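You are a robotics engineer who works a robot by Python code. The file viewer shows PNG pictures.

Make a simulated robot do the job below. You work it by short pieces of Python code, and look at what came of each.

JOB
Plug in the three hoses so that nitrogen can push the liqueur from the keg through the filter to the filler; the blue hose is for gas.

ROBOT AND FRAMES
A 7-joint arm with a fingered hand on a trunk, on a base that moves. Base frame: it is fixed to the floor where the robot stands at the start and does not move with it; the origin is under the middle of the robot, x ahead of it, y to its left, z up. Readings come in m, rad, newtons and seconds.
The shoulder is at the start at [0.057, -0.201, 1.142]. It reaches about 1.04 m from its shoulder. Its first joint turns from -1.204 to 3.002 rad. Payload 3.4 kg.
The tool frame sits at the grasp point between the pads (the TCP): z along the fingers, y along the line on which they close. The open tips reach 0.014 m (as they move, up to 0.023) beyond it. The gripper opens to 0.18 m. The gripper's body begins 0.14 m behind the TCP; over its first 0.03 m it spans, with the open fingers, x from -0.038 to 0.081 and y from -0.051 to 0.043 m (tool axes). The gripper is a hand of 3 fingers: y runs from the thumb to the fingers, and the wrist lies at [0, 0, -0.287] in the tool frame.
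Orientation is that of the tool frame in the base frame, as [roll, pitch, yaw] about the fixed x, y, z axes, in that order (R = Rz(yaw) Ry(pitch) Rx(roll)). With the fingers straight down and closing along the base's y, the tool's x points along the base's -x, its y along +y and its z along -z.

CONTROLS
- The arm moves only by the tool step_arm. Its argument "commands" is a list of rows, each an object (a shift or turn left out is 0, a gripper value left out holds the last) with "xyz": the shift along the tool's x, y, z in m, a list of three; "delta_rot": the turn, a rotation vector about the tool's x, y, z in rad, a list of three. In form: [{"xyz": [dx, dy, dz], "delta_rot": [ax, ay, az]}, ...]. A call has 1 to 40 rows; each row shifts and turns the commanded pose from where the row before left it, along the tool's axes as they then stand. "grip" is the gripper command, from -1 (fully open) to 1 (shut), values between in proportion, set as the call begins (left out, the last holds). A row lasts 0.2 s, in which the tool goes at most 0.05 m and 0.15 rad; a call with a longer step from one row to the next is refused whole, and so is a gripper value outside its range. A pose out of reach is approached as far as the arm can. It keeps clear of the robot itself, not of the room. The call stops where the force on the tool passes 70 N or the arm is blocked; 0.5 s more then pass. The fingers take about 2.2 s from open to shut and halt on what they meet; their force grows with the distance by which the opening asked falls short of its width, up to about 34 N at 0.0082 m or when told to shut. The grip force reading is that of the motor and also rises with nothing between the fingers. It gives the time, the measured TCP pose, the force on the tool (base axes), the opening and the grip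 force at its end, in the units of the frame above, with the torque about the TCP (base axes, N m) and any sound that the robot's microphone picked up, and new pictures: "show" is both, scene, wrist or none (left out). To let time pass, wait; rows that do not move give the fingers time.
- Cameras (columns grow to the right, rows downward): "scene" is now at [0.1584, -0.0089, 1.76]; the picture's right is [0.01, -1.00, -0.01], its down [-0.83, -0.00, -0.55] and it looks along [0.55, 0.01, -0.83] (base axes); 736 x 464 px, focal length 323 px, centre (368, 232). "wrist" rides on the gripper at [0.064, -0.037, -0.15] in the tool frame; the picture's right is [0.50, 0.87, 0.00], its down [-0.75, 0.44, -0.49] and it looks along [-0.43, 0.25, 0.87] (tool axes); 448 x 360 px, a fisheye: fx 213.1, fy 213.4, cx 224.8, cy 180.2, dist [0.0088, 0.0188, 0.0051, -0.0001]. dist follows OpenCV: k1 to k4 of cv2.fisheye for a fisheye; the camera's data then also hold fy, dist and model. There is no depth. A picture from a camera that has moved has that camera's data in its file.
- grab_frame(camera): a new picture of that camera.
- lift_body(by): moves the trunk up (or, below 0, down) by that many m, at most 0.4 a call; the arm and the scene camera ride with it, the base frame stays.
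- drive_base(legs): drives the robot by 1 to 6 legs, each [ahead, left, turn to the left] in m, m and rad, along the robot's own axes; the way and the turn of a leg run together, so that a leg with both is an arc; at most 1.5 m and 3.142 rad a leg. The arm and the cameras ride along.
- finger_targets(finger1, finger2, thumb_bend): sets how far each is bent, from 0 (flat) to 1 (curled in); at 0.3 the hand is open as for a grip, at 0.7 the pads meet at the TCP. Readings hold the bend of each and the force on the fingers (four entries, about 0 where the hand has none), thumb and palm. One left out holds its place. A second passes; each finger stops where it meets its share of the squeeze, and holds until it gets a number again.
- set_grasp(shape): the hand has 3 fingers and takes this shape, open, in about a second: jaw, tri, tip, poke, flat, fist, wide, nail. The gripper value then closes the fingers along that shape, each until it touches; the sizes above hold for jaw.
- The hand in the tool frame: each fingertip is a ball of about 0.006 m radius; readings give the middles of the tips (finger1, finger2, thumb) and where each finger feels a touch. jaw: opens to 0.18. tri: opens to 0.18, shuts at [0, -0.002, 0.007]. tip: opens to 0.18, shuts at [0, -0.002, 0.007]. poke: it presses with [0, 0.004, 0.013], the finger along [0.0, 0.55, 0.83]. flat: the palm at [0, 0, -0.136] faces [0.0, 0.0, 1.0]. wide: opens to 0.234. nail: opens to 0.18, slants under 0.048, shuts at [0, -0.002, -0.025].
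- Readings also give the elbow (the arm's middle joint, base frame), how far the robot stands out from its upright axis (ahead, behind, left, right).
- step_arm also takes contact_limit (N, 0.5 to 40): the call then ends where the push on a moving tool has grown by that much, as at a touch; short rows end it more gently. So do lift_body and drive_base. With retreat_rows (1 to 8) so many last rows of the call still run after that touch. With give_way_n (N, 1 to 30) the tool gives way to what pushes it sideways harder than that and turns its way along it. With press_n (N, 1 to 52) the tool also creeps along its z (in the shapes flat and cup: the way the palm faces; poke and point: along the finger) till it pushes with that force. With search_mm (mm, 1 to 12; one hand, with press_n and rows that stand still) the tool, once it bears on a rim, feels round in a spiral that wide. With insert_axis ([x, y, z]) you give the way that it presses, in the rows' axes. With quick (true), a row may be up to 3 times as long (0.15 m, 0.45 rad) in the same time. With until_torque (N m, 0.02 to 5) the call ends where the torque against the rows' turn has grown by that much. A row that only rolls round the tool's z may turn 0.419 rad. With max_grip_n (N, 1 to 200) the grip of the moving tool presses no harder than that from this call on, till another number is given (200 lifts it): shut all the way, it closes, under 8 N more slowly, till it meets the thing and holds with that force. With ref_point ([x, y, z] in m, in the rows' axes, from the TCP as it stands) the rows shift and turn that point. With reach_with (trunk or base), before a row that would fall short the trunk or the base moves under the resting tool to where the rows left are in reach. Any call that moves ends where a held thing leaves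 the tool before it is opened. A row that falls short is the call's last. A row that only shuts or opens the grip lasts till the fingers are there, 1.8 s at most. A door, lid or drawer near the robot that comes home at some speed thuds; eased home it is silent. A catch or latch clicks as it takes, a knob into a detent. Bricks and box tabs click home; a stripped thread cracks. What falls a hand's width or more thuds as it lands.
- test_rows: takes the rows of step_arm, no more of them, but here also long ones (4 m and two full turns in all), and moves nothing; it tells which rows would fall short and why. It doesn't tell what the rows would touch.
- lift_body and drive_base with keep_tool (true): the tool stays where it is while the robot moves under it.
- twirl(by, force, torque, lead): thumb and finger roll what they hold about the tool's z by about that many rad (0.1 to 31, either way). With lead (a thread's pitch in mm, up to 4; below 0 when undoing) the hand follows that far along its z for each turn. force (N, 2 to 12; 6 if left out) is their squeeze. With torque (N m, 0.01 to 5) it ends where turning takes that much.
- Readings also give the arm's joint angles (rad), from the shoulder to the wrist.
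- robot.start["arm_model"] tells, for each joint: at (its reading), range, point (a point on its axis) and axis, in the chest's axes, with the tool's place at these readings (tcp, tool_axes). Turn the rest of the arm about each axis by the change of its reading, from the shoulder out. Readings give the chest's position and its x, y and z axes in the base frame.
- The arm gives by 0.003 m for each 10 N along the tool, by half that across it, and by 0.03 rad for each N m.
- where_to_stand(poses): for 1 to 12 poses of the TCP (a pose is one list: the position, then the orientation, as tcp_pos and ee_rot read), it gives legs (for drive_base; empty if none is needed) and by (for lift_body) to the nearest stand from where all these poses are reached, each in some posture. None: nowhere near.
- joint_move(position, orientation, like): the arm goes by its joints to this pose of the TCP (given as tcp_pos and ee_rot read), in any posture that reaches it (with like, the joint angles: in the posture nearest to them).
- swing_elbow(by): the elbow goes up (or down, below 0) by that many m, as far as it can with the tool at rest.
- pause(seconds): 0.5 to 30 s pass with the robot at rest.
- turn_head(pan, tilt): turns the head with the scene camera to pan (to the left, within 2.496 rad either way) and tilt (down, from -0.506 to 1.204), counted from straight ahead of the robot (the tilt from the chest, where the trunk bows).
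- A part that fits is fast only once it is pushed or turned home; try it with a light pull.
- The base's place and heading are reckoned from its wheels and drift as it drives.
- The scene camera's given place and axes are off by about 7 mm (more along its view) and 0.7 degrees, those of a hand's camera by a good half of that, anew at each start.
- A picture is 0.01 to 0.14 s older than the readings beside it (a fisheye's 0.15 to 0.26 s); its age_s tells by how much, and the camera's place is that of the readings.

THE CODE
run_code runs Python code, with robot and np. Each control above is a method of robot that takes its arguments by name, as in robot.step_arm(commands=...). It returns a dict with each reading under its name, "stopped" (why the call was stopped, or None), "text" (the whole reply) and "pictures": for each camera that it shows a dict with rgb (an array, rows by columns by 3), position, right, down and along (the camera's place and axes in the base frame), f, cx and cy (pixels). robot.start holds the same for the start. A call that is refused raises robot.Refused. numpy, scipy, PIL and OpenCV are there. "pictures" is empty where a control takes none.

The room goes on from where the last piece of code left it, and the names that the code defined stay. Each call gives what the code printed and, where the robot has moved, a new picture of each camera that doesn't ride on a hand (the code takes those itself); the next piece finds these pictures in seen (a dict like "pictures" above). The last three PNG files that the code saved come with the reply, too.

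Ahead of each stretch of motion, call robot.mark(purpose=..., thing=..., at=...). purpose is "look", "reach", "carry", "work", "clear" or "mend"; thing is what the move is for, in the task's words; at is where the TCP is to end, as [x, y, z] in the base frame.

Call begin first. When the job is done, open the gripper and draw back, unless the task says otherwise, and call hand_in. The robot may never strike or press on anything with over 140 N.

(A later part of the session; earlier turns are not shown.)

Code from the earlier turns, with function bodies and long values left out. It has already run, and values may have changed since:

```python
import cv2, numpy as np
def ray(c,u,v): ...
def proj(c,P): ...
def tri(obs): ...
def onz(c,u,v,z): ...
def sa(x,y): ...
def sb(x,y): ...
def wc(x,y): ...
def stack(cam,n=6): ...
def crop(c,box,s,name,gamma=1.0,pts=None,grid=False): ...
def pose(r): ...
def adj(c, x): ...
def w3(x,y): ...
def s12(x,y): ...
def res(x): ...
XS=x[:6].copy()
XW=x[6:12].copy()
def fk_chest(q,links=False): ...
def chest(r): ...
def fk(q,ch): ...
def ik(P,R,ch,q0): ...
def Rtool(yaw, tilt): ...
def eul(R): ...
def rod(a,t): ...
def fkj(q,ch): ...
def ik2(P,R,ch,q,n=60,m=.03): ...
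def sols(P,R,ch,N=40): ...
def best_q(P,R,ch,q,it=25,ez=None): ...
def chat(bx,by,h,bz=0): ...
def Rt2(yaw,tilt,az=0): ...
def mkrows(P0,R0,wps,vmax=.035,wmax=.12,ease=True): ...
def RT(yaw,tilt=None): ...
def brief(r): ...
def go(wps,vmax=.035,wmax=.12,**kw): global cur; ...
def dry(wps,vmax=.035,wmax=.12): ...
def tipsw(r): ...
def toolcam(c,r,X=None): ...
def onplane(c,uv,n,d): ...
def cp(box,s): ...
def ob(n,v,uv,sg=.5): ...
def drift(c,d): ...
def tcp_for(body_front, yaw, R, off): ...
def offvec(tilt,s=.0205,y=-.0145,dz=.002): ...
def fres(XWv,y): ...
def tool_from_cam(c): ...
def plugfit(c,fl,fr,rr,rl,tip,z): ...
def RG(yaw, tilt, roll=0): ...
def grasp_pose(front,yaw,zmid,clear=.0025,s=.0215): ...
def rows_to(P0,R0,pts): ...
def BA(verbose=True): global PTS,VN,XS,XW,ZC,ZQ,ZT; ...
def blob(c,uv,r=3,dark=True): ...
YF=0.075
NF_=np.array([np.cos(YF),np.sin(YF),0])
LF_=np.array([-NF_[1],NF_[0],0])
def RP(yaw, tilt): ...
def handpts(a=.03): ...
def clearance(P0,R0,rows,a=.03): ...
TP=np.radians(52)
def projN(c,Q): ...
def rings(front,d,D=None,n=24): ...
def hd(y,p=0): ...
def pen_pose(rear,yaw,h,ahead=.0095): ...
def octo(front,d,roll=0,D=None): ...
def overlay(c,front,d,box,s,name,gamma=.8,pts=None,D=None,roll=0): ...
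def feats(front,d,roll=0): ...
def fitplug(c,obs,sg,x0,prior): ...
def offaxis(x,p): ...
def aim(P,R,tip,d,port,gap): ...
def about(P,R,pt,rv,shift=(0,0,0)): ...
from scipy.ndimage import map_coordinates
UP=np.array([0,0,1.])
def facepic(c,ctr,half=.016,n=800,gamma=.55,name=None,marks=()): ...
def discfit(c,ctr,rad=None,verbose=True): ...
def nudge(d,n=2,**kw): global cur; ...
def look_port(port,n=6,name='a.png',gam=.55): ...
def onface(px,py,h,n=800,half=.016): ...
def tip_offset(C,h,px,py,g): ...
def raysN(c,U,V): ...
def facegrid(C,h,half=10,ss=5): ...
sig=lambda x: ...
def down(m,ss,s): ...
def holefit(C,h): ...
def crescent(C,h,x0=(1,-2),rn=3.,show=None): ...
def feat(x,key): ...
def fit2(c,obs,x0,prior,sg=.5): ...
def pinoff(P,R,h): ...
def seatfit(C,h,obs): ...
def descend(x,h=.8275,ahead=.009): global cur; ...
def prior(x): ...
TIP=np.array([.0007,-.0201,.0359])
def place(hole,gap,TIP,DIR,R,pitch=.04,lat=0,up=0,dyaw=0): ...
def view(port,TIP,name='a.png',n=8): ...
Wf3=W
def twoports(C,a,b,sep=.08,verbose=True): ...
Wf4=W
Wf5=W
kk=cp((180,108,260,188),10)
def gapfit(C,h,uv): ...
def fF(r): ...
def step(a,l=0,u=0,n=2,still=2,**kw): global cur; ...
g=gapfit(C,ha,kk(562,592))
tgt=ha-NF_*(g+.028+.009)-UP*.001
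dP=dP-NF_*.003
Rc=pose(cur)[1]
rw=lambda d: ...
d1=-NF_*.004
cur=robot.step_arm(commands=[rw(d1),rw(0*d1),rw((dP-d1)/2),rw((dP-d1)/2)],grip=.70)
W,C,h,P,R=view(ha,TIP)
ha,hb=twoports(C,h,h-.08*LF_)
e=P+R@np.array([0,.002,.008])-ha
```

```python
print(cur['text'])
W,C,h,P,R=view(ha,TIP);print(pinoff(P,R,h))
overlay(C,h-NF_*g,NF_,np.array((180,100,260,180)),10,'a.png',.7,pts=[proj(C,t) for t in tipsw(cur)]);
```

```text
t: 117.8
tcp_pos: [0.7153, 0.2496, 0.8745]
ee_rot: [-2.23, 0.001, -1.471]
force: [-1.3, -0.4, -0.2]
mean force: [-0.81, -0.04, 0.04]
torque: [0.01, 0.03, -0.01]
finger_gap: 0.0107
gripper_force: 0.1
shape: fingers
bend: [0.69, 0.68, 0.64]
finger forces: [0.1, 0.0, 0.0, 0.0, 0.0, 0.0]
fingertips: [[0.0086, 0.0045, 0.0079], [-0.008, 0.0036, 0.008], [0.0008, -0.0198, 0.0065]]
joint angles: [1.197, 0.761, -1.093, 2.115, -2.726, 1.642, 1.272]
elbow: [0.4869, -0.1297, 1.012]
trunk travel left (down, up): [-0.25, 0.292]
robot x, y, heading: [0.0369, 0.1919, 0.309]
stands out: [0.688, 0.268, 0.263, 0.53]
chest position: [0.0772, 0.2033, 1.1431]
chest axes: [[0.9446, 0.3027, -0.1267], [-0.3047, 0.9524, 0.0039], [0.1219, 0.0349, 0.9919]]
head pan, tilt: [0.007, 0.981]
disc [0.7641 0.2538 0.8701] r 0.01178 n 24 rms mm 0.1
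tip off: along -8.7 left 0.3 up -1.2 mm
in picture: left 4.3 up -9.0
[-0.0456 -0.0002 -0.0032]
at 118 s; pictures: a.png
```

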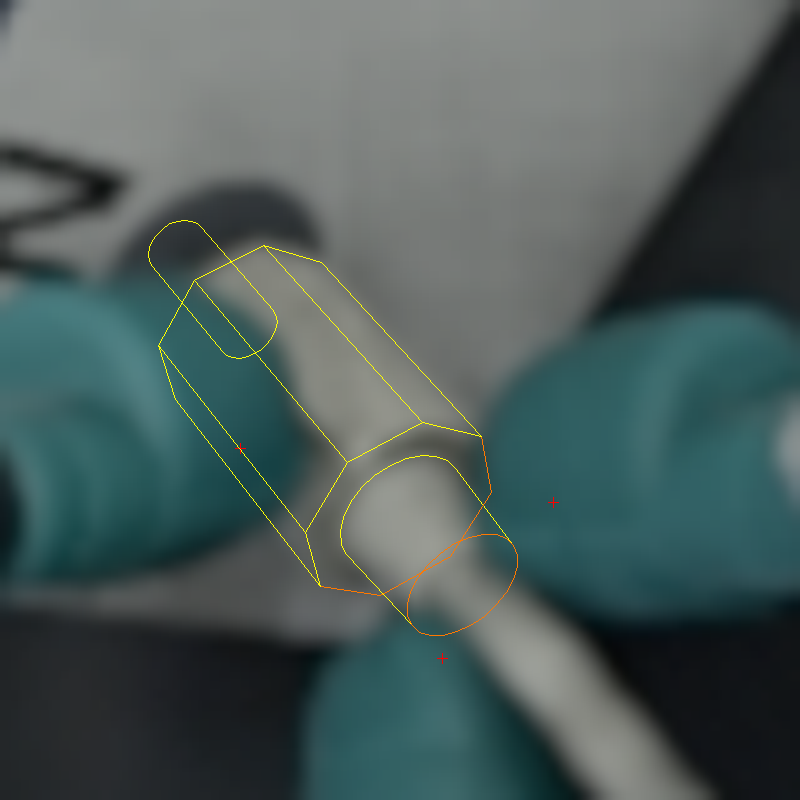

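```python
Rc=pose(cur)[1];rw=lambda d:{'xyz':[float(v) for v in Rc.T@d]}
rows=[rw(NF_*.003+UP*.002)]+[rw(NF_*.003+UP*.0002)]*5
cur=robot.step_arm(commands=rows,contact_limit=17);print(cur['stopped'],fF(cur),cur['finger forces'],cur['fingertips'],cur.get('touch'),cur.get('heard'))
W,C,h,P,R=view(ha,TIP);print(pinoff(P,R,h))
overlay(C,h,NF_,np.array((180,100,260,180)),10,'a.png',.7,pts=[proj(C,t) for t in tipsw(cur)]);
```

```text
None [-16.22  -0.99   1.2 ] [11.6, 5.1, 0.0, 0.0, 0.0, 0.0] [[0.0068, 0.0032, 0.0083], [-0.0059, 0.0021, 0.0086], [0.0008, -0.0198, 0.0065]] [[0.0077, -0.0003, 0.0126], [-0.0076, 0.0001, 0.012], None] snap
no disc
tip off: along 4.3 left -1.5 up 0.3 mm
in picture: left -3.5 up 4.3
[-0.0313 -0.0023 -0.0004]
at 120 s; pictures: scene, a.png
```

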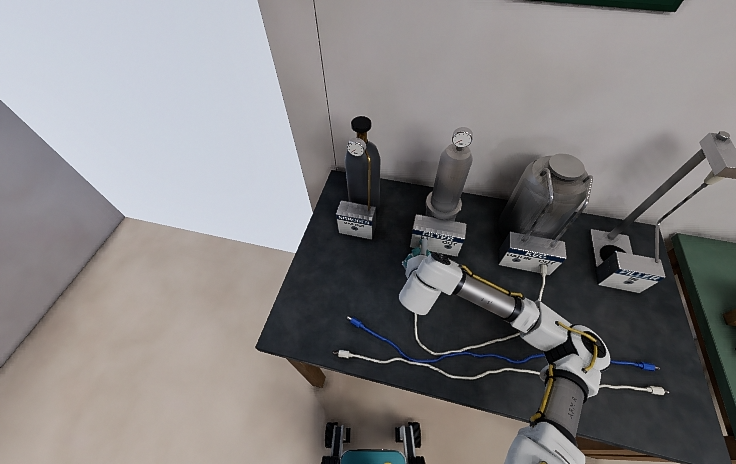

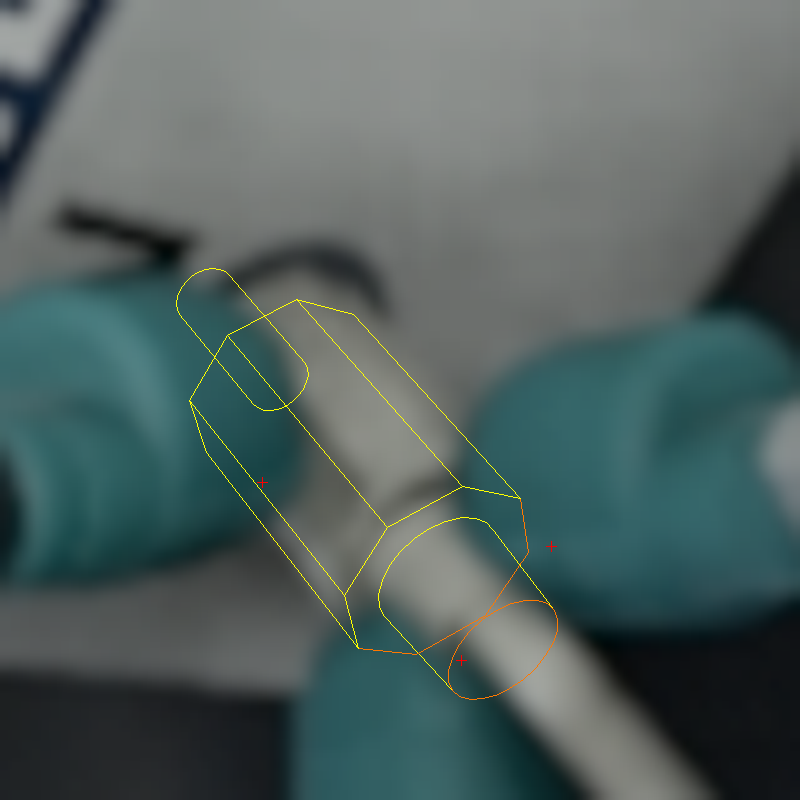

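```python
P0,R0=pose(cur)
robot.mark(purpose='work',thing='light pull on the plug in filter IN',at=[float(a) for a in P0-NF_*.008])
step(-.006,0,0,n=1,still=0)
cur=robot.finger_targets(finger1=.715,finger2=.715);print(fF(cur),cur['finger forces'],cur['fingertips'],cur.get('heard'))
step(-.006,0,0,n=2,still=2);print(cur['fingertips'])
W,C,h,P,R=view(ha,TIP)
crop(W,(180,100,260,180),10,'a.png',.7);
```

```text
None F [-7.71  0.18 -0.1 ] fing [9.0, 4.7, 0.0, 0.0, 0.7, 0.1] heard None
[-1.44 -0.07 -0.18] [7.1, 3.0, 0.0, 0.1, 0.0, 0.0] [[0.0062, 0.0029, 0.0072], [-0.0076, 0.0014, 0.0074], [-0.0001, -0.0203, 0.0076]] None
None F [ 6.28  0.78 -0.07] fing [2.5, 1.7, 0.0, 0.0, 0.1, 0.1] heard None
[[0.0064, 0.0042, 0.0062], [-0.0058, 0.0033, 0.0069], [-0.0001, -0.0203, 0.0076]]
no disc
tip off: along 0.1 left -0.8 up 1.0 mm
in picture: left -0.8 up 1.1
at 123 s; pictures: scene, a.png
```

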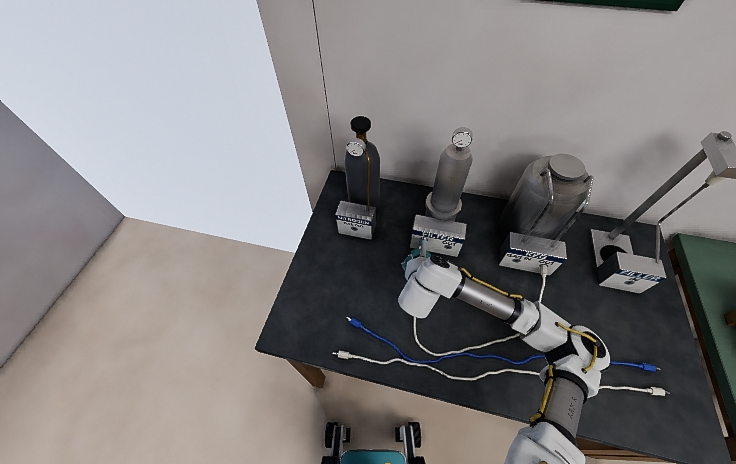

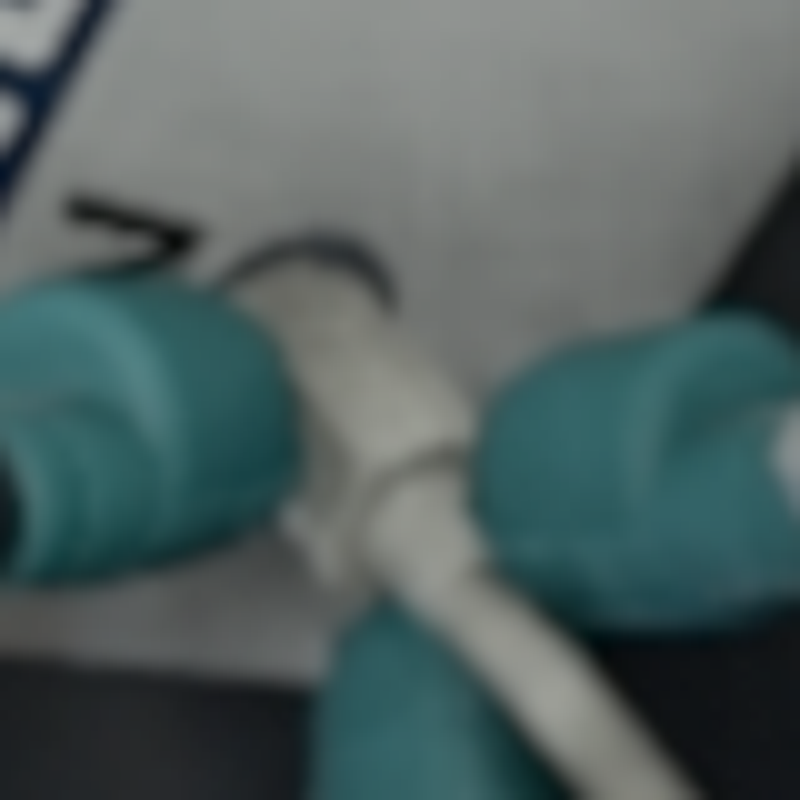

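```python
S=stack('scene',8);CS=adj(S,XS)
crop(S,(320,290,540,400),5,'a.png',.8);crop(S,(335,305,385,345),20,'b.png',.8);
```

```text
at 123 s; pictures: a.png, b.png
```

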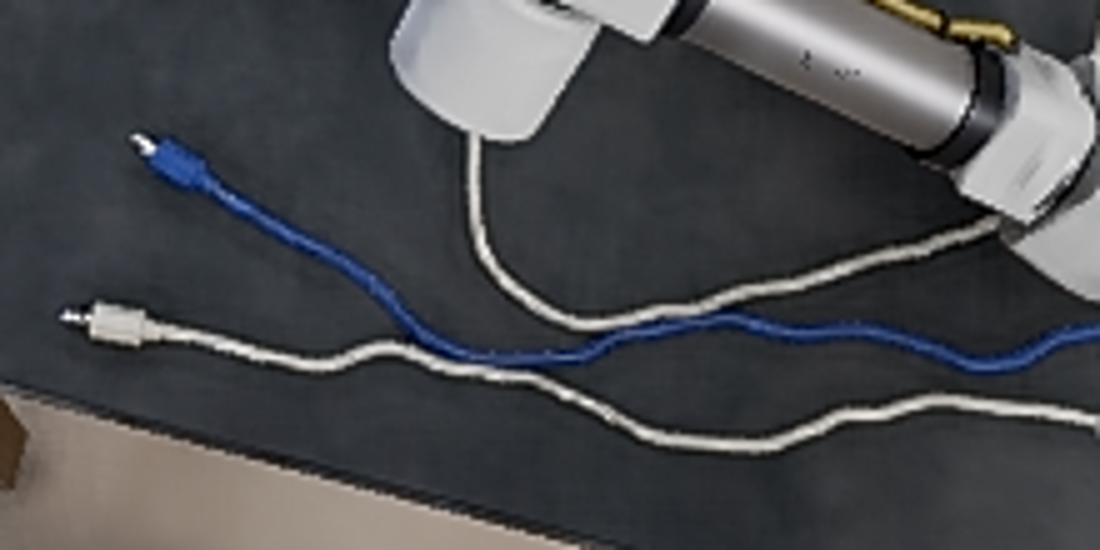

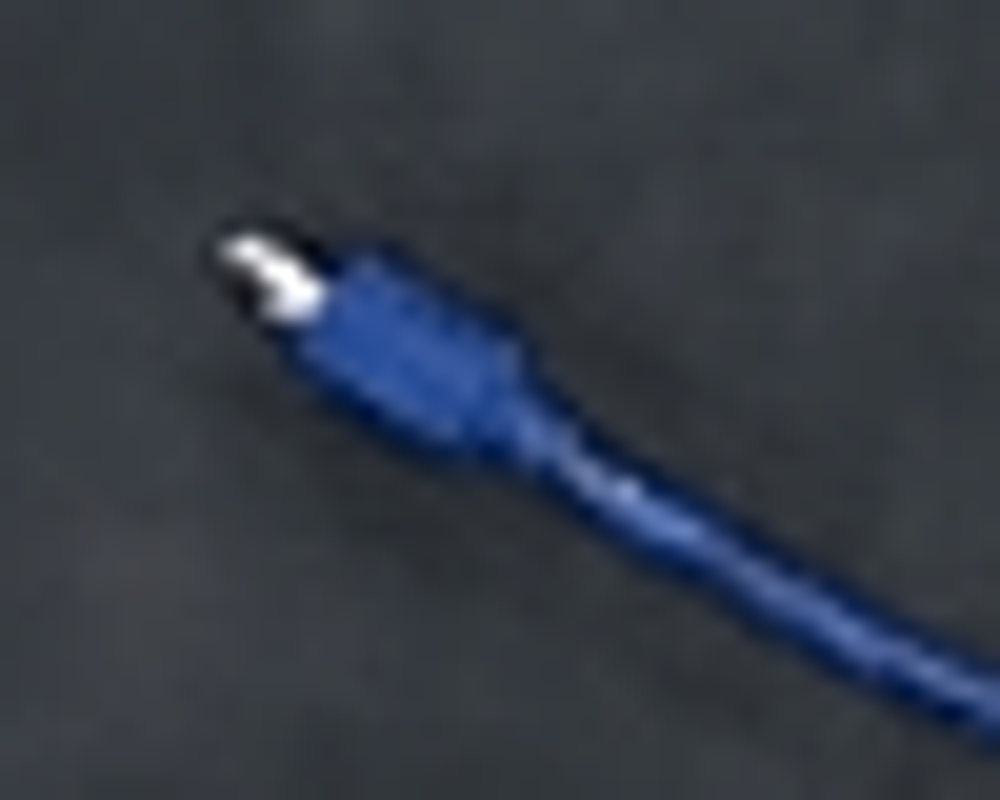

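```python
def edge_z(C,h,lat,z0,half=.005,sign=1):
    zs=np.linspace(z0-half,z0+half,81);out=[]
    for l in lat:
        uv=projN(C,h+LF_*l+np.outer(zs,UP));g=C['rgb'].mean(2)
        if (uv<2).any() or (uv[:,0]>445).any() or (uv[:,1]>357).any():continue
        v=map_coordinates(g,[uv[:,1],uv[:,0]],order=1);col=np.stack([map_coordinates(C['rgb'][...,k],[uv[:,1],uv[:,0]],order=1) for k in range(3)],-1)
        if ((col[:,1]-col[:,0]>14)&(col[:,1]>col[:,2]-8)).any():continue
        d=np.diff(v)*sign
        from scipy.ndimage import gaussian_filter1d as gf
        d=gf(d,3);k=np.argmax(d)
        if k<10 or k>69 or d[k]<.5:continue
        w=np.clip(d-.5*d[k],0,None)*(np.abs(np.arange(80)-k)<14);out.append((l,(w*(zs[1:]+zs[:-1])/2).sum()/w.sum()))
    return np.array(out)
for Wx in(Wf3,Wf4,Wf5):
    Cx=adj(Wx,XW);a_,b_=twoports(Cx,PTS['P_fin']+[.002,0,0],PTS['P_fout']+[.002,0,0],verbose=False)
    t_=edge_z(Cx,a_,np.linspace(-.055,-.015,12),.0345,.004,-1);b2=edge_z(Cx,a_,np.linspace(-.058,-.025,12),-.049,.005,1)
    print(len(t_),np.median(t_[:,1]).round(5),t_[:,1].std().round(5),len(b2),np.median(b2[:,1]).round(5),b2[:,1].std().round(5))
k20=cp((335,305,385,345),20)
fa=onz(CS,*k20(335,305),.829);ra=onz(CS,*k20(490,400),.829);ta=onz(CS,*k20(225,240),.829);hz=onz(CS,*k20(640,505),.825)
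print(fa,ra,ta,np.arctan2(*(fa-ra)[1::-1]),np.arctan2(*(ta-ra)[1::-1]),np.arctan2(*(ta-hz)[1::-1]),np.linalg.norm(fa-ra))
cA=.5*(fa+ra);yA=np.arctan2(*(ta-ra)[1::-1]);rearA=cA-.014*hd(yA)
Pg,Rg=pen_pose(rearA,yA,.8275,.0065);P0,R0=pose(cur)
Ph=Pg+[0,0,.032]-.014*hd(yA)
wps=[(P0-NF_*.03+[0,0,.03],R0),(np.array([.56,.29,.915]),RP(.7,TP)),(Ph,Rg)]
dry(wps,vmax=.04,wmax=.12)
q=np.array(cur['joint angles']);ch=chest(cur)
for P_,R_ in wps:
    q,e,pts=ik2(P_,R_,ch,q);print(q,round(e,4),pts[3])
```

```text
12 0.03387 5e-05 11 -0.04782 0.00015
12 0.03387 7e-05 11 -0.04798 0.00016
12 0.03366 6e-05 11 -0.04798 0.00016
[0.4647 0.391  0.829 ] [0.4584 0.365  0.829 ] [0.4689 0.4096 0.829 ] 1.3326966972291814 1.3392654164488345 1.328478513579654 0.026788666407772263
13 every row is in reach
fingertips at the last pose, as now bent (base frame): [[0.459, 0.357, 0.864], [0.446, 0.361, 0.865], [0.457, 0.372, 0.882]]
[ 1.2328  0.7646 -1.0529  2.1776 -2.6725  1.7201  1.2726] 0.0 [ 0.4902 -0.1298  1.0229]
[ 1.195   0.9903 -1.0372  2.4742 -2.4169  1.3287  0.9969] 0.0 [ 0.4519 -0.2054  1.0433]
[ 1.1756  1.0403 -1.237   2.3626 -2.1024  0.787   0.335 ] 0.0002 [ 0.4393 -0.2199  1.0408]
at 123 s; pictures: scene
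```

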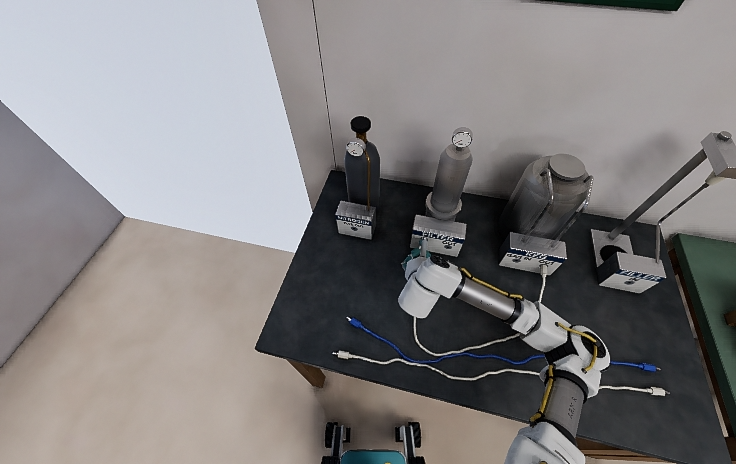

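```python
def leave_and_go(wps,thing0,thing1,vmax=.04):
    global cur
    P0,R0=pose(cur)
    robot.mark(purpose='clear',thing=thing0,at=[float(a) for a in wps[0][0]])
    cur=robot.step_arm(commands=[{'xyz':[0,0,0]}]+mkrows(P0,R0,wps[:1],.02,.12),grip=.69)
    print('clear',cur['stopped'],cur['force'],cur.get('heard'))
    Wc=stack('wrist',3);crop(Wc,(120,60,340,260),3,'b.png',.7)
    if cur['stopped'] is None and np.linalg.norm(cur['force'])<3:
        robot.mark(purpose='reach',thing=thing1,at=[float(a) for a in wps[-1][0]])
        go(wps[1:],vmax=vmax,wmax=.12);brief(cur)
leave_and_go(wps,'white hose plug in filter IN','left plug of the blue hose')
W=stack('wrist',8);C=adj(W,XW);box=(200,115,290,205);crop(W,box,10,'a.png',.6);
```

```text
clear None [-0.2, 0.1, -0.3] None
stopped None
t 127.8
tcp_pos [0.4571, 0.3571, 0.8681]
ee_rot [-2.239, -0.005, -0.231]
force [0.2, 1.1, 0.7]
torque [0.0, -0.03, -0.01]
finger_gap 0.029
gripper_force 0.0
bend [0.64, 0.64, 0.64]
finger forces [0.0, 0.1, 0.0, 0.0, 0.0, 0.0]
fingertips [[0.0185, 0.0111, 0.0071], [-0.018, 0.0095, 0.0072], [0.0, -0.0207, 0.007]]
joint angles [1.164, 1.018, -1.229, 2.36, -2.122, 0.812, 0.344]
elbow [0.4383, -0.2131, 1.0384]
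joints allow a turn about the tool's z of [3.84, -4.538]
at 128 s; pictures: scene, b.png, a.png
```

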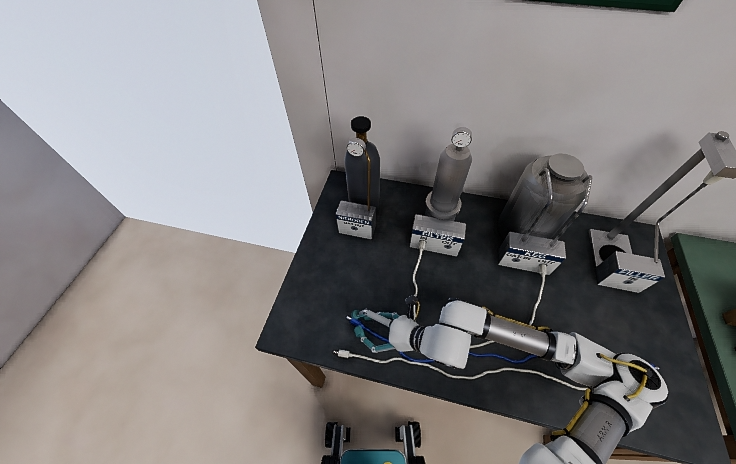

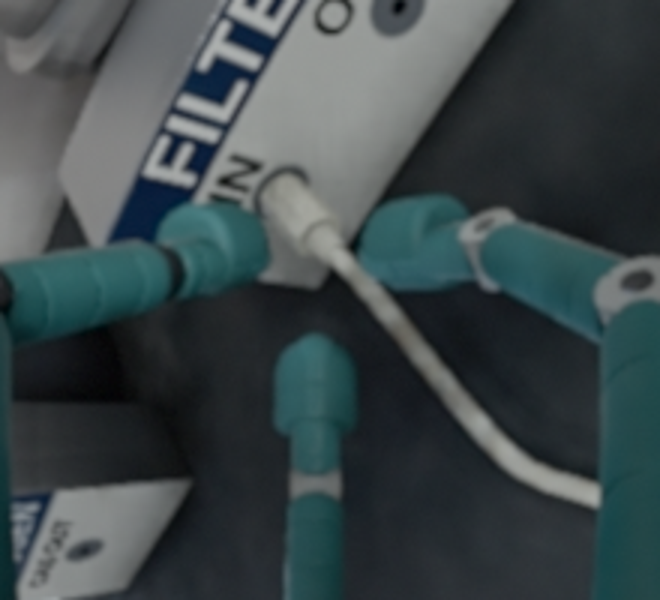

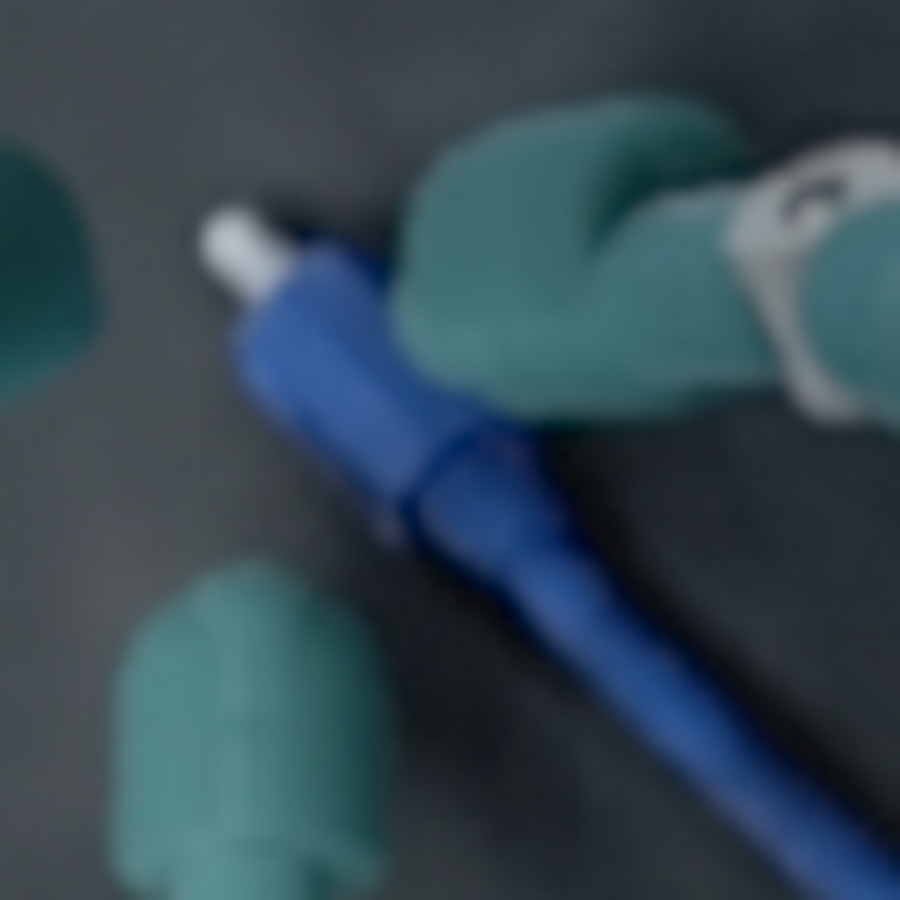

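```python
kk=cp(box,10)
obs={'tip':kk(228,232),'rear':kk(466,488),'rel':kk(530,553)}
x=fit2(C,obs,np.r_[cA+.014*hd(yA),yA,0,0],lambda x:[(x[2]-.8282)/.0003,x[4]/.01,x[5]/.01])
overlay(C,x[:3],hd(x[3],x[4]),np.array(box),10,'a.png',.6);print(feat(x,'rear'),rearA)
```

```text
plug [0.4613 0.394  0.8282 1.325  0.0039 0.    ] sd [0.0138 0.0092 0.01  ] res [ 0.7  0.5 -0.  -0.4 -0.5  0.   0.1  0.4  0. ]
[0.4545 0.3668 0.8281] [0.4583 0.3644 0.829 ]
at 128 s; pictures: a.png
```

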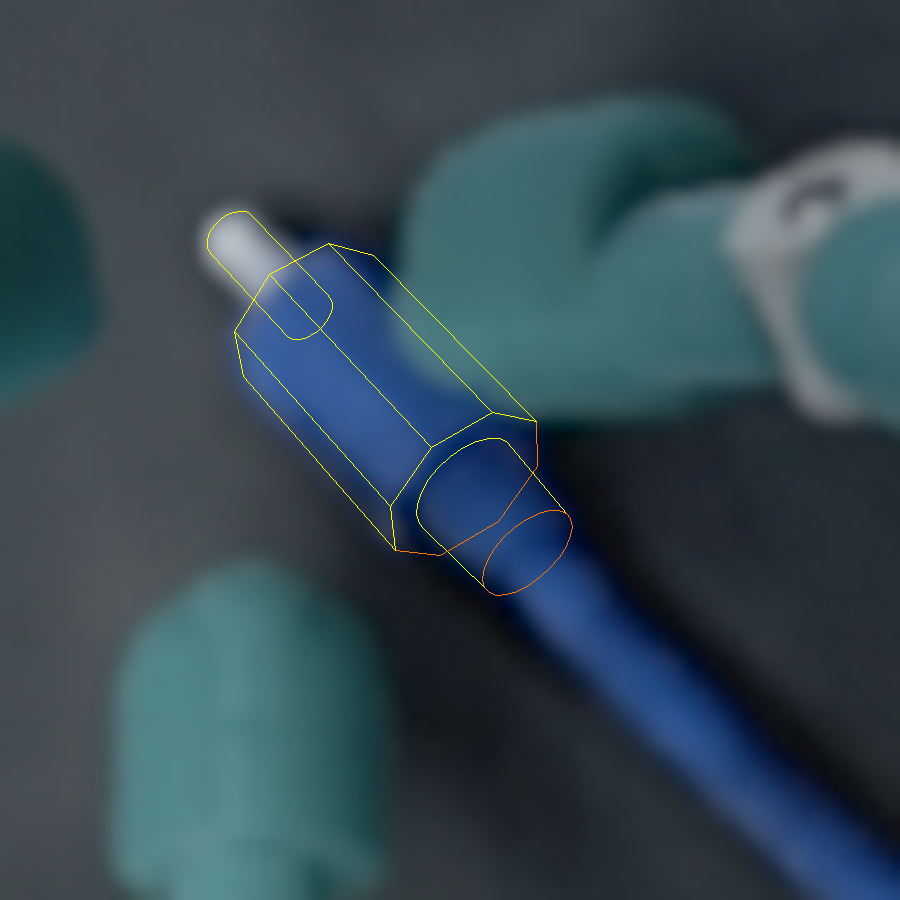

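```python
Pg,Rg=pen_pose(feat(x,'rear'),x[3],.827,.0068)
robot.mark(purpose='reach',thing='left plug of the blue hose',at=[float(a) for a in Pg])
descend(x,.827,.0068);brief(cur);print(Pg,tipsw(cur))
W=stack('wrist',6);C=adj(W,XW);box=(180,108,270,198)
P,R=tool_from_cam(W)
xe=x.copy();xe[:3]+=P-Pg   # where the plug would be if the hand stood exactly at its aim
overlay(C,xe[:3],hd(x[3],x[4]),np.array(box),10,'a.png',.6);
```

```text
stopped None
t 130.0
tcp_pos [0.4555, 0.3735, 0.8409]
ee_rot [-2.229, 0.004, -0.25]
force [-0.1, -0.1, 0.5]
torque [0.01, -0.03, 0.01]
finger_gap 0.029
gripper_force 0.0
bend [0.64, 0.64, 0.64]
finger forces [0.1, 0.1, 0.0, 0.0, 0.1, 0.0]
fingertips [[0.0185, 0.0111, 0.0071], [-0.018, 0.0095, 0.0072], [0.0, -0.0207, 0.007]]
joint angles [1.127, 0.963, -1.265, 2.337, -2.244, 0.801, 0.415]
elbow [0.4462, -0.1977, 1.0188]
joints allow a turn about the tool's z of [3.84, -4.538]
[0.456  0.3728 0.8388] [array([0.4731, 0.3678, 0.8277]), array([0.438 , 0.3779, 0.8291]), array([0.46  , 0.3911, 0.853 ])]
at 130 s; pictures: scene, a.png
```

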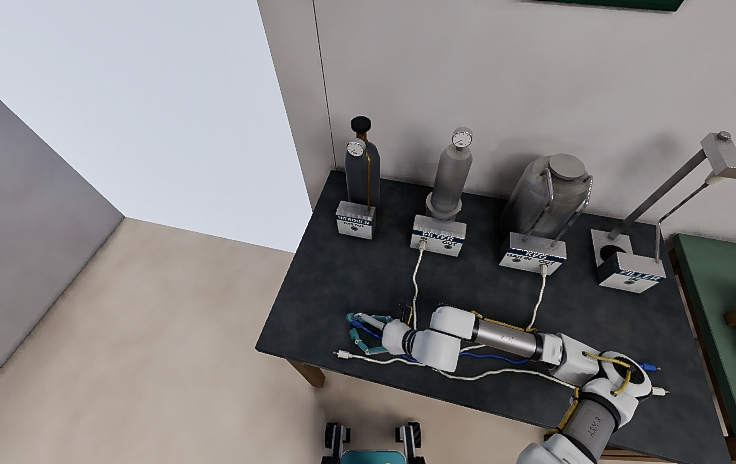

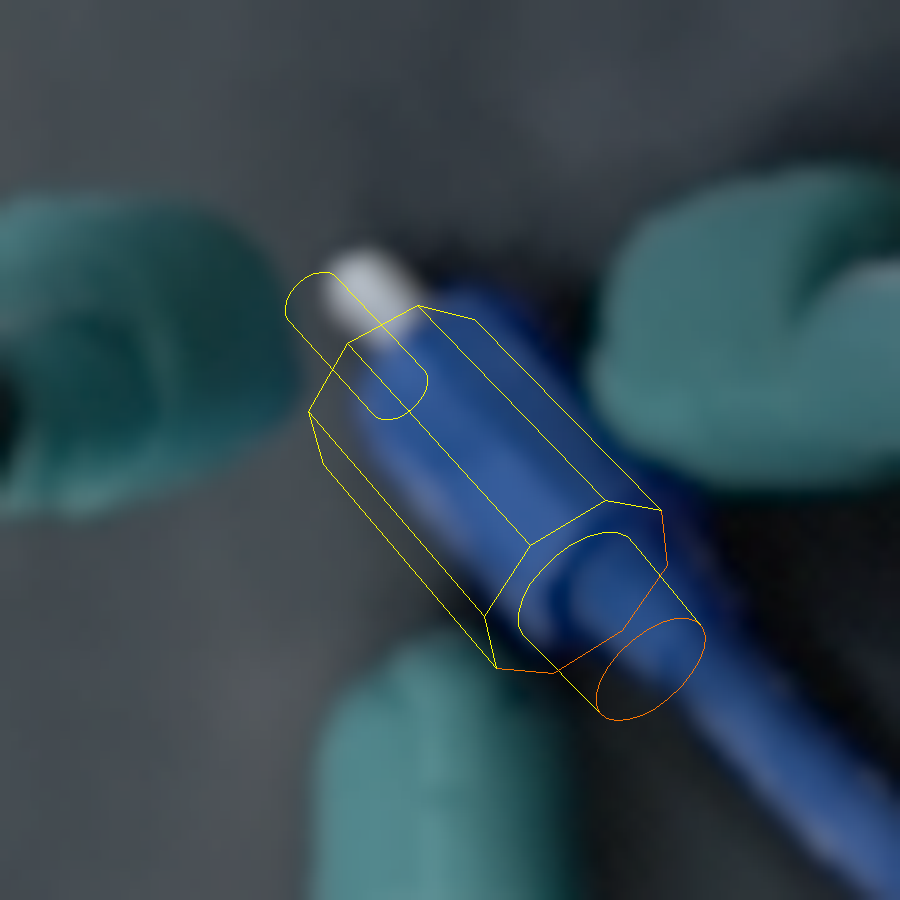

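```python
kk=cp(box,10)
obs={'tip':kk(358,275),'rear':kk(622,572),'rel':kk(690,640),'F0':kk(468,285),'F2':kk(356,390),'B3':kk(545,642)}
x2=fit2(C,obs,x,lambda x:[(x[2]-.8282)/.001,x[4]/.01,x[5]/.02])
overlay(C,x2[:3],hd(x2[3],x2[4]),np.array(box),10,'a.png',.6)
Pg2,Rg2=pen_pose(feat(x2,'rear'),x2[3],.8275+x2[2]-.8282,.0068);d=Pg2-P;print(d@hd(x2[3]),d@hd(x2[3]+np.pi/2),d[2])
```

```text
plug [ 0.4661  0.3932  0.8273  1.3145 -0.0024  0.0007] sd [0.0104 0.009  0.0183] res [ 0.1  0.4  0.3 -1.1  1.2  1.3 -0.8 -0.5 -0.3 -0.6 -0.9  0.4 -0.9 -0.2
  0. ]
-0.00022306168195757568 -0.003019952686713968 -0.002671859502568097
at 130 s; pictures: a.png
```

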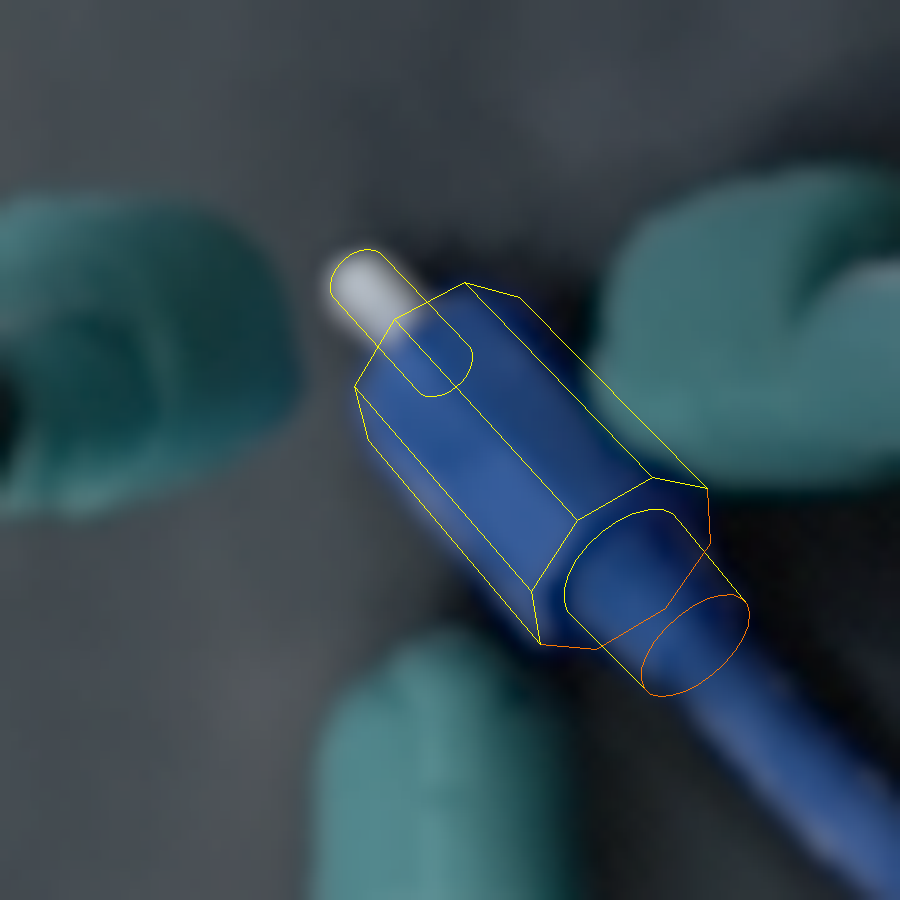

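```python
nudge(d,2,contact_limit=2.5);print(cur['stopped'],cur['tcp_pos'],cur['force'],cur['finger forces'])
W=stack('wrist',4);C=adj(W,XW);P,R=tool_from_cam(W)
xe=x2.copy();xe[:3]+=P-Pg2
a=overlay(C,xe[:3],hd(xe[3],0),np.array(box),10,'b.png',.6);
```

```text
None [0.4582, 0.3716, 0.8393] [0.0, 0.2, 2.4] [1.1, 1.1, 0.0, 0.0, 0.1, 0.0]
at 132 s; pictures: scene, b.png
```

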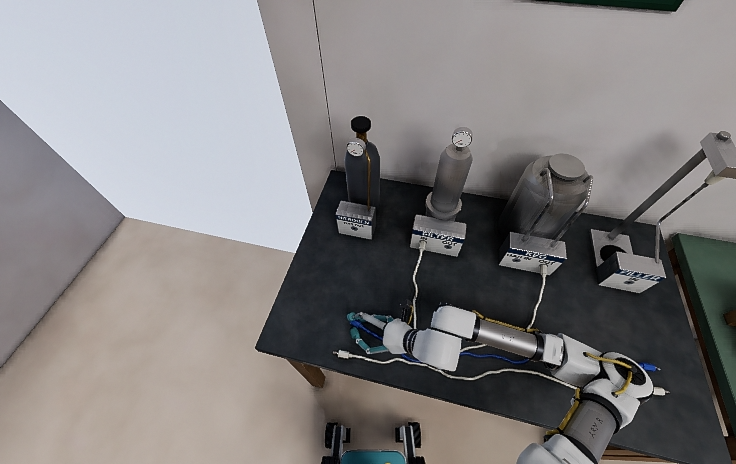

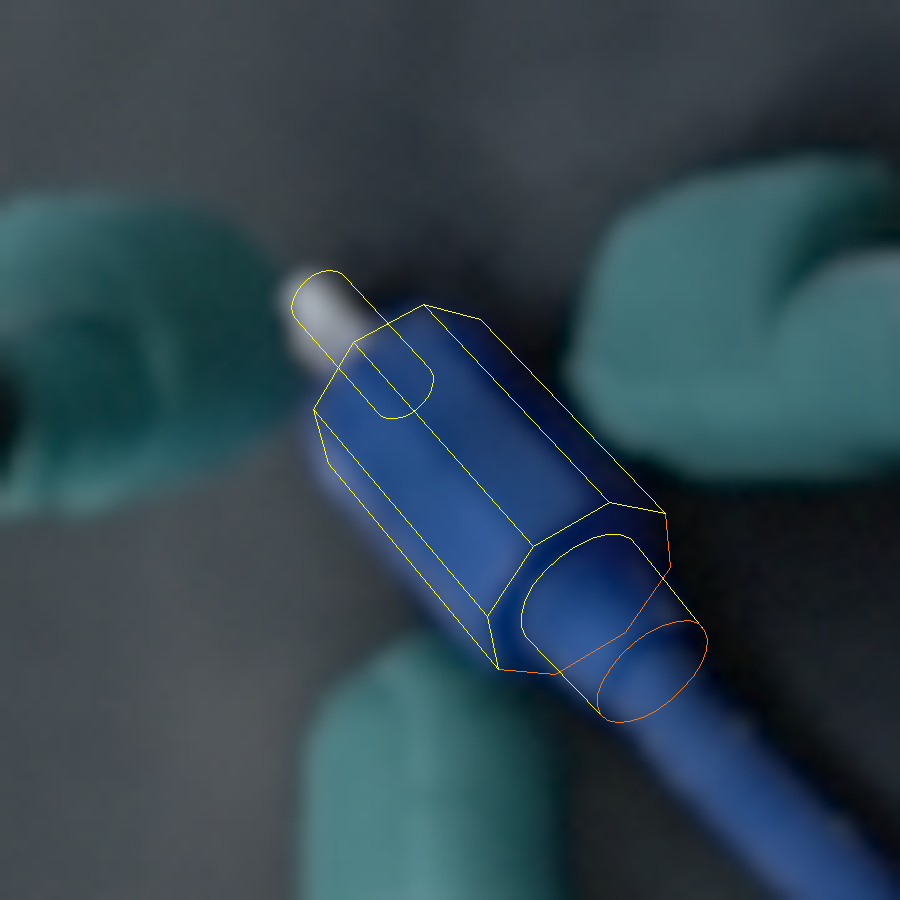

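```python
cur=robot.finger_targets(thumb_bend=.664);print(cur['fingertips'],cur['finger forces'])
cur=robot.finger_targets(finger1=.72,finger2=.72);brief(cur);print(cur.get('touch'))
W=stack('wrist',6);C=adj(W,XW);crop(W,box,10,'a.png',.55);
```

```text
[[0.0173, 0.0091, 0.0068], [-0.0165, 0.0089, 0.0068], [0.0006, -0.0158, 0.0068]] [1.0, 1.9, 0.0, 0.1, 0.0, 0.0]
stopped None
t 133.4
tcp_pos [0.4593, 0.3732, 0.8372]
ee_rot [-2.229, 0.003, -0.249]
force [-0.3, -0.4, 0.3]
torque [0.01, 0.01, 0.0]
finger_gap 0.0085
gripper_force 6.4
bend [0.67, 0.67, 0.66]
finger forces [6.7, 6.8, 0.0, 0.1, 0.5, 0.0]
fingertips [[0.0126, 0.0035, 0.0074], [-0.0117, 0.0043, 0.0078], [-0.0008, -0.0148, 0.0075]]
joint angles [1.124, 0.97, -1.269, 2.328, -2.239, 0.789, 0.403]
elbow [0.4452, -0.2008, 1.0155]
mean force [-0.09, -0.02, 0.64]
touch [[0.0095, 0.0034, 0.0074], [-0.0079, 0.0037, 0.0078], [-0.0003, -0.011, 0.0112]]
[[0.0095, 0.0034, 0.0074], [-0.0079, 0.0037, 0.0078], [-0.0003, -0.011, 0.0112]]
at 133 s; pictures: scene, a.png
```

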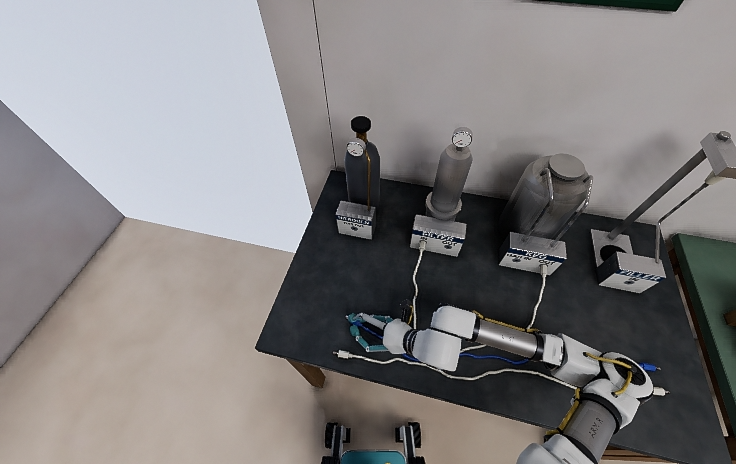

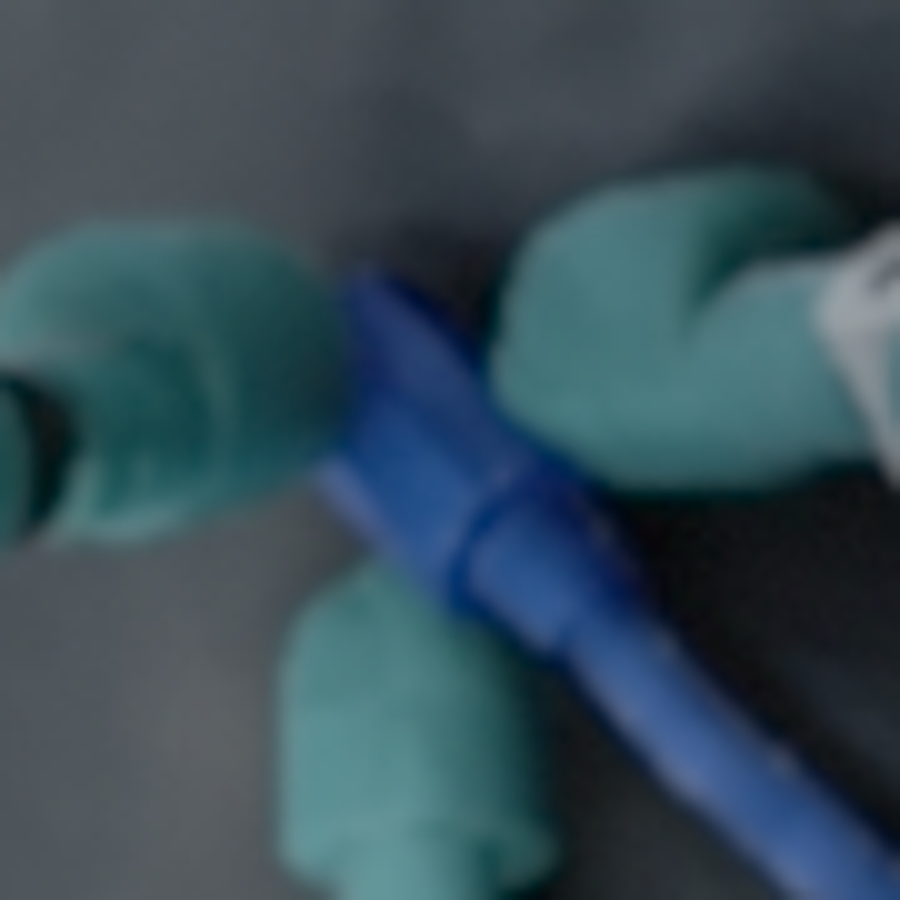

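```python
kk=cp(box,10);P,R=tool_from_cam(W);t=np.array(cur['fingertips']);pin=P+R@(.5*(t[0]+t[1]))
obs={'F0':kk(362,265),'B1':kk(482,495),'B2':kk(440,565),'B3':kk(450,612),'rear':kk(527,545),'rel':kk(603,620)}
xg=fit2(C,obs,x2+[0,.004,.003,0,0,0],prior)
overlay(C,xg[:3],hd(xg[3],xg[4]),np.array(box),10,'a.png',.55,roll=xg[5])
TIP=R.T@(feat(xg,'tip')-P);DIR=R.T@hd(xg[3],xg[4]);e=pin-feat(xg,'rear')
print('tip in tool',TIP,'dir',DIR,'pin-rear',e@hd(xg[3]),e[2])
Rt=RP(YF+.03,TP);Pt=PTS['P_n2']-NF_*.03+[0,0,.001]-Rt@TIP
P0,R0=pose(cur)
wps=[(P0+[.002,.002,.045],R0),(np.array([.56,.44,.9]),RP(.7,TP)),(Pt-NF_*.03+[0,0,.006],RP(.18,TP)),(Pt,Rt)]
print(Pt);dry(wps,vmax=.022,wmax=.09)
q=np.array(cur['joint angles']);ch=chest(cur)
for P_,R_ in wps:
    q,e,pts=ik2(P_,R_,ch,q);print(q,round(e,4),pts[3])
```

```text
plug [ 0.4656  0.3995  0.8305  1.3341  0.0477 -0.0222] sd [0.0187 0.0254 0.0381] res [ 0.2 -0.4  0.3 -0.1 -0.4  0.2 -0.4  1.5  0.4 -0.9  0.  -0.6  0.3 -0.2]
tip in tool [-0.0002 -0.0206  0.0383] dir [-0.0132 -0.6492  0.7605] pin-rear 0.003933241550779601 0.0014837653811924367
[0.6733 0.4731 0.8776]
18 every row is in reach
fingertips at the last pose, as now bent (base frame): [[0.677, 0.46, 0.87], [0.675, 0.485, 0.87], [0.687, 0.474, 0.885]]
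[ 1.2059  0.9805 -1.229   2.3443 -2.1211  0.8326  0.3929] 0.0 [ 0.4523 -0.1994  1.0393]
[ 1.2348  0.5141 -1.1477  2.2148 -2.6159  1.5177  1.0394] 0.0 [ 0.5076 -0.0357  0.9986]
[ 1.3123  0.2092 -1.2328  1.8191 -2.8323  1.8063  1.3441] 0.0002 [0.5111 0.0846 1.0087]
[ 1.3406  0.1825 -1.2521  1.701  -2.8323  1.779   1.3778] 0.0002 [0.5123 0.0959 1.018 ]
at 133 s; pictures: scene, a.png
```

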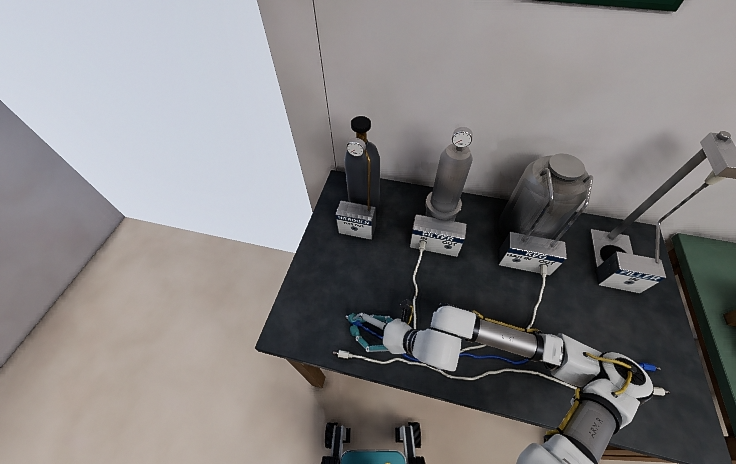

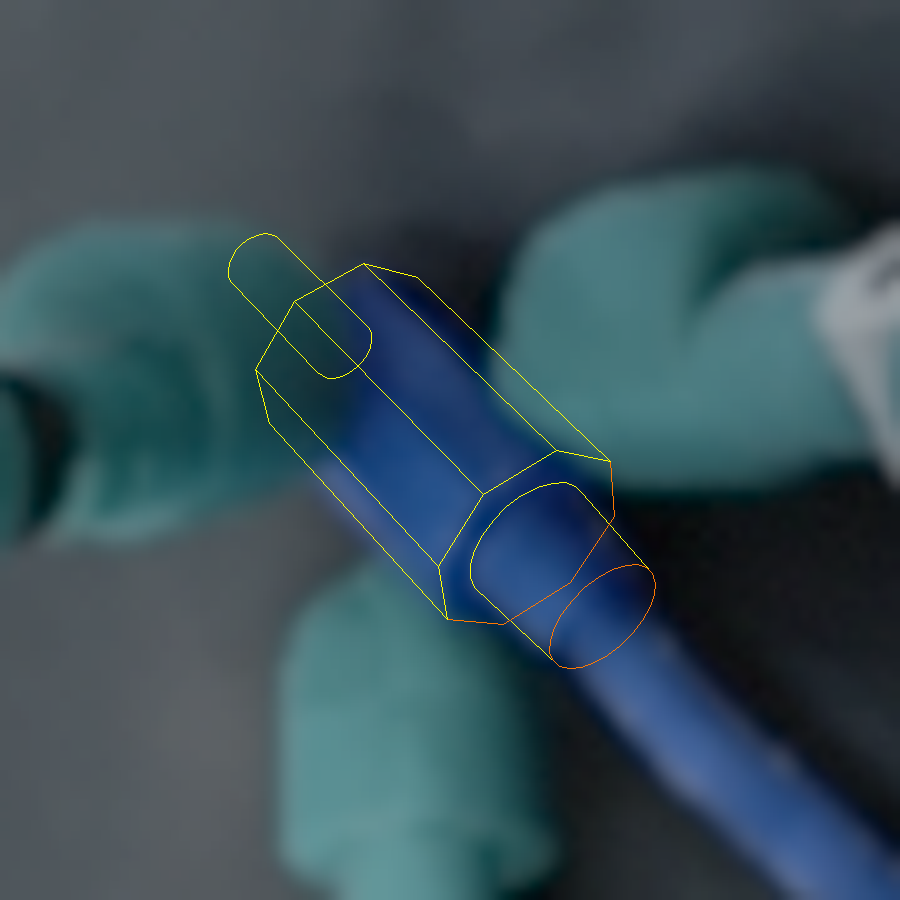

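```python
robot.mark(purpose='carry',thing='left plug of the blue hose to nitrogen GAS OUT',at=[float(a) for a in Pt+NF_*.045])
go(wps,vmax=.022,wmax=.09);brief(cur);print(cur.get('touch'))
W=stack('wrist',8);C=adj(W,XW);box=(170,95,270,195);crop(W,box,9,'a.png',.6);Wn1=W
```

```text
stopped None
t 137.5
tcp_pos [0.6732, 0.4719, 0.8772]
ee_rot [-2.236, -0.007, -1.464]
force [-1.0, -0.1, 0.6]
torque [-0.02, -0.03, 0.01]
finger_gap 0.0085
gripper_force 6.9
bend [0.67, 0.67, 0.66]
finger forces [6.9, 6.8, 0.1, 0.0, 0.4, 0.0]
fingertips [[0.0139, 0.0039, 0.0083], [-0.0117, 0.0043, 0.0078], [-0.0008, -0.0148, 0.0075]]
joint angles [1.543, 0.183, -1.478, 1.669, -2.627, 1.705, 1.569]
elbow [0.5272, 0.1, 1.0852]
touch [[0.0099, 0.0045, 0.0074], [-0.0079, 0.0035, 0.008], [-0.0007, -0.0114, 0.0112]]
joints allow a turn about the tool's z of [1.571, -5.061]
[[0.0099, 0.0045, 0.0074], [-0.0079, 0.0035, 0.008], [-0.0007, -0.0114, 0.0112]]
at 139 s; pictures: scene, a.png
```

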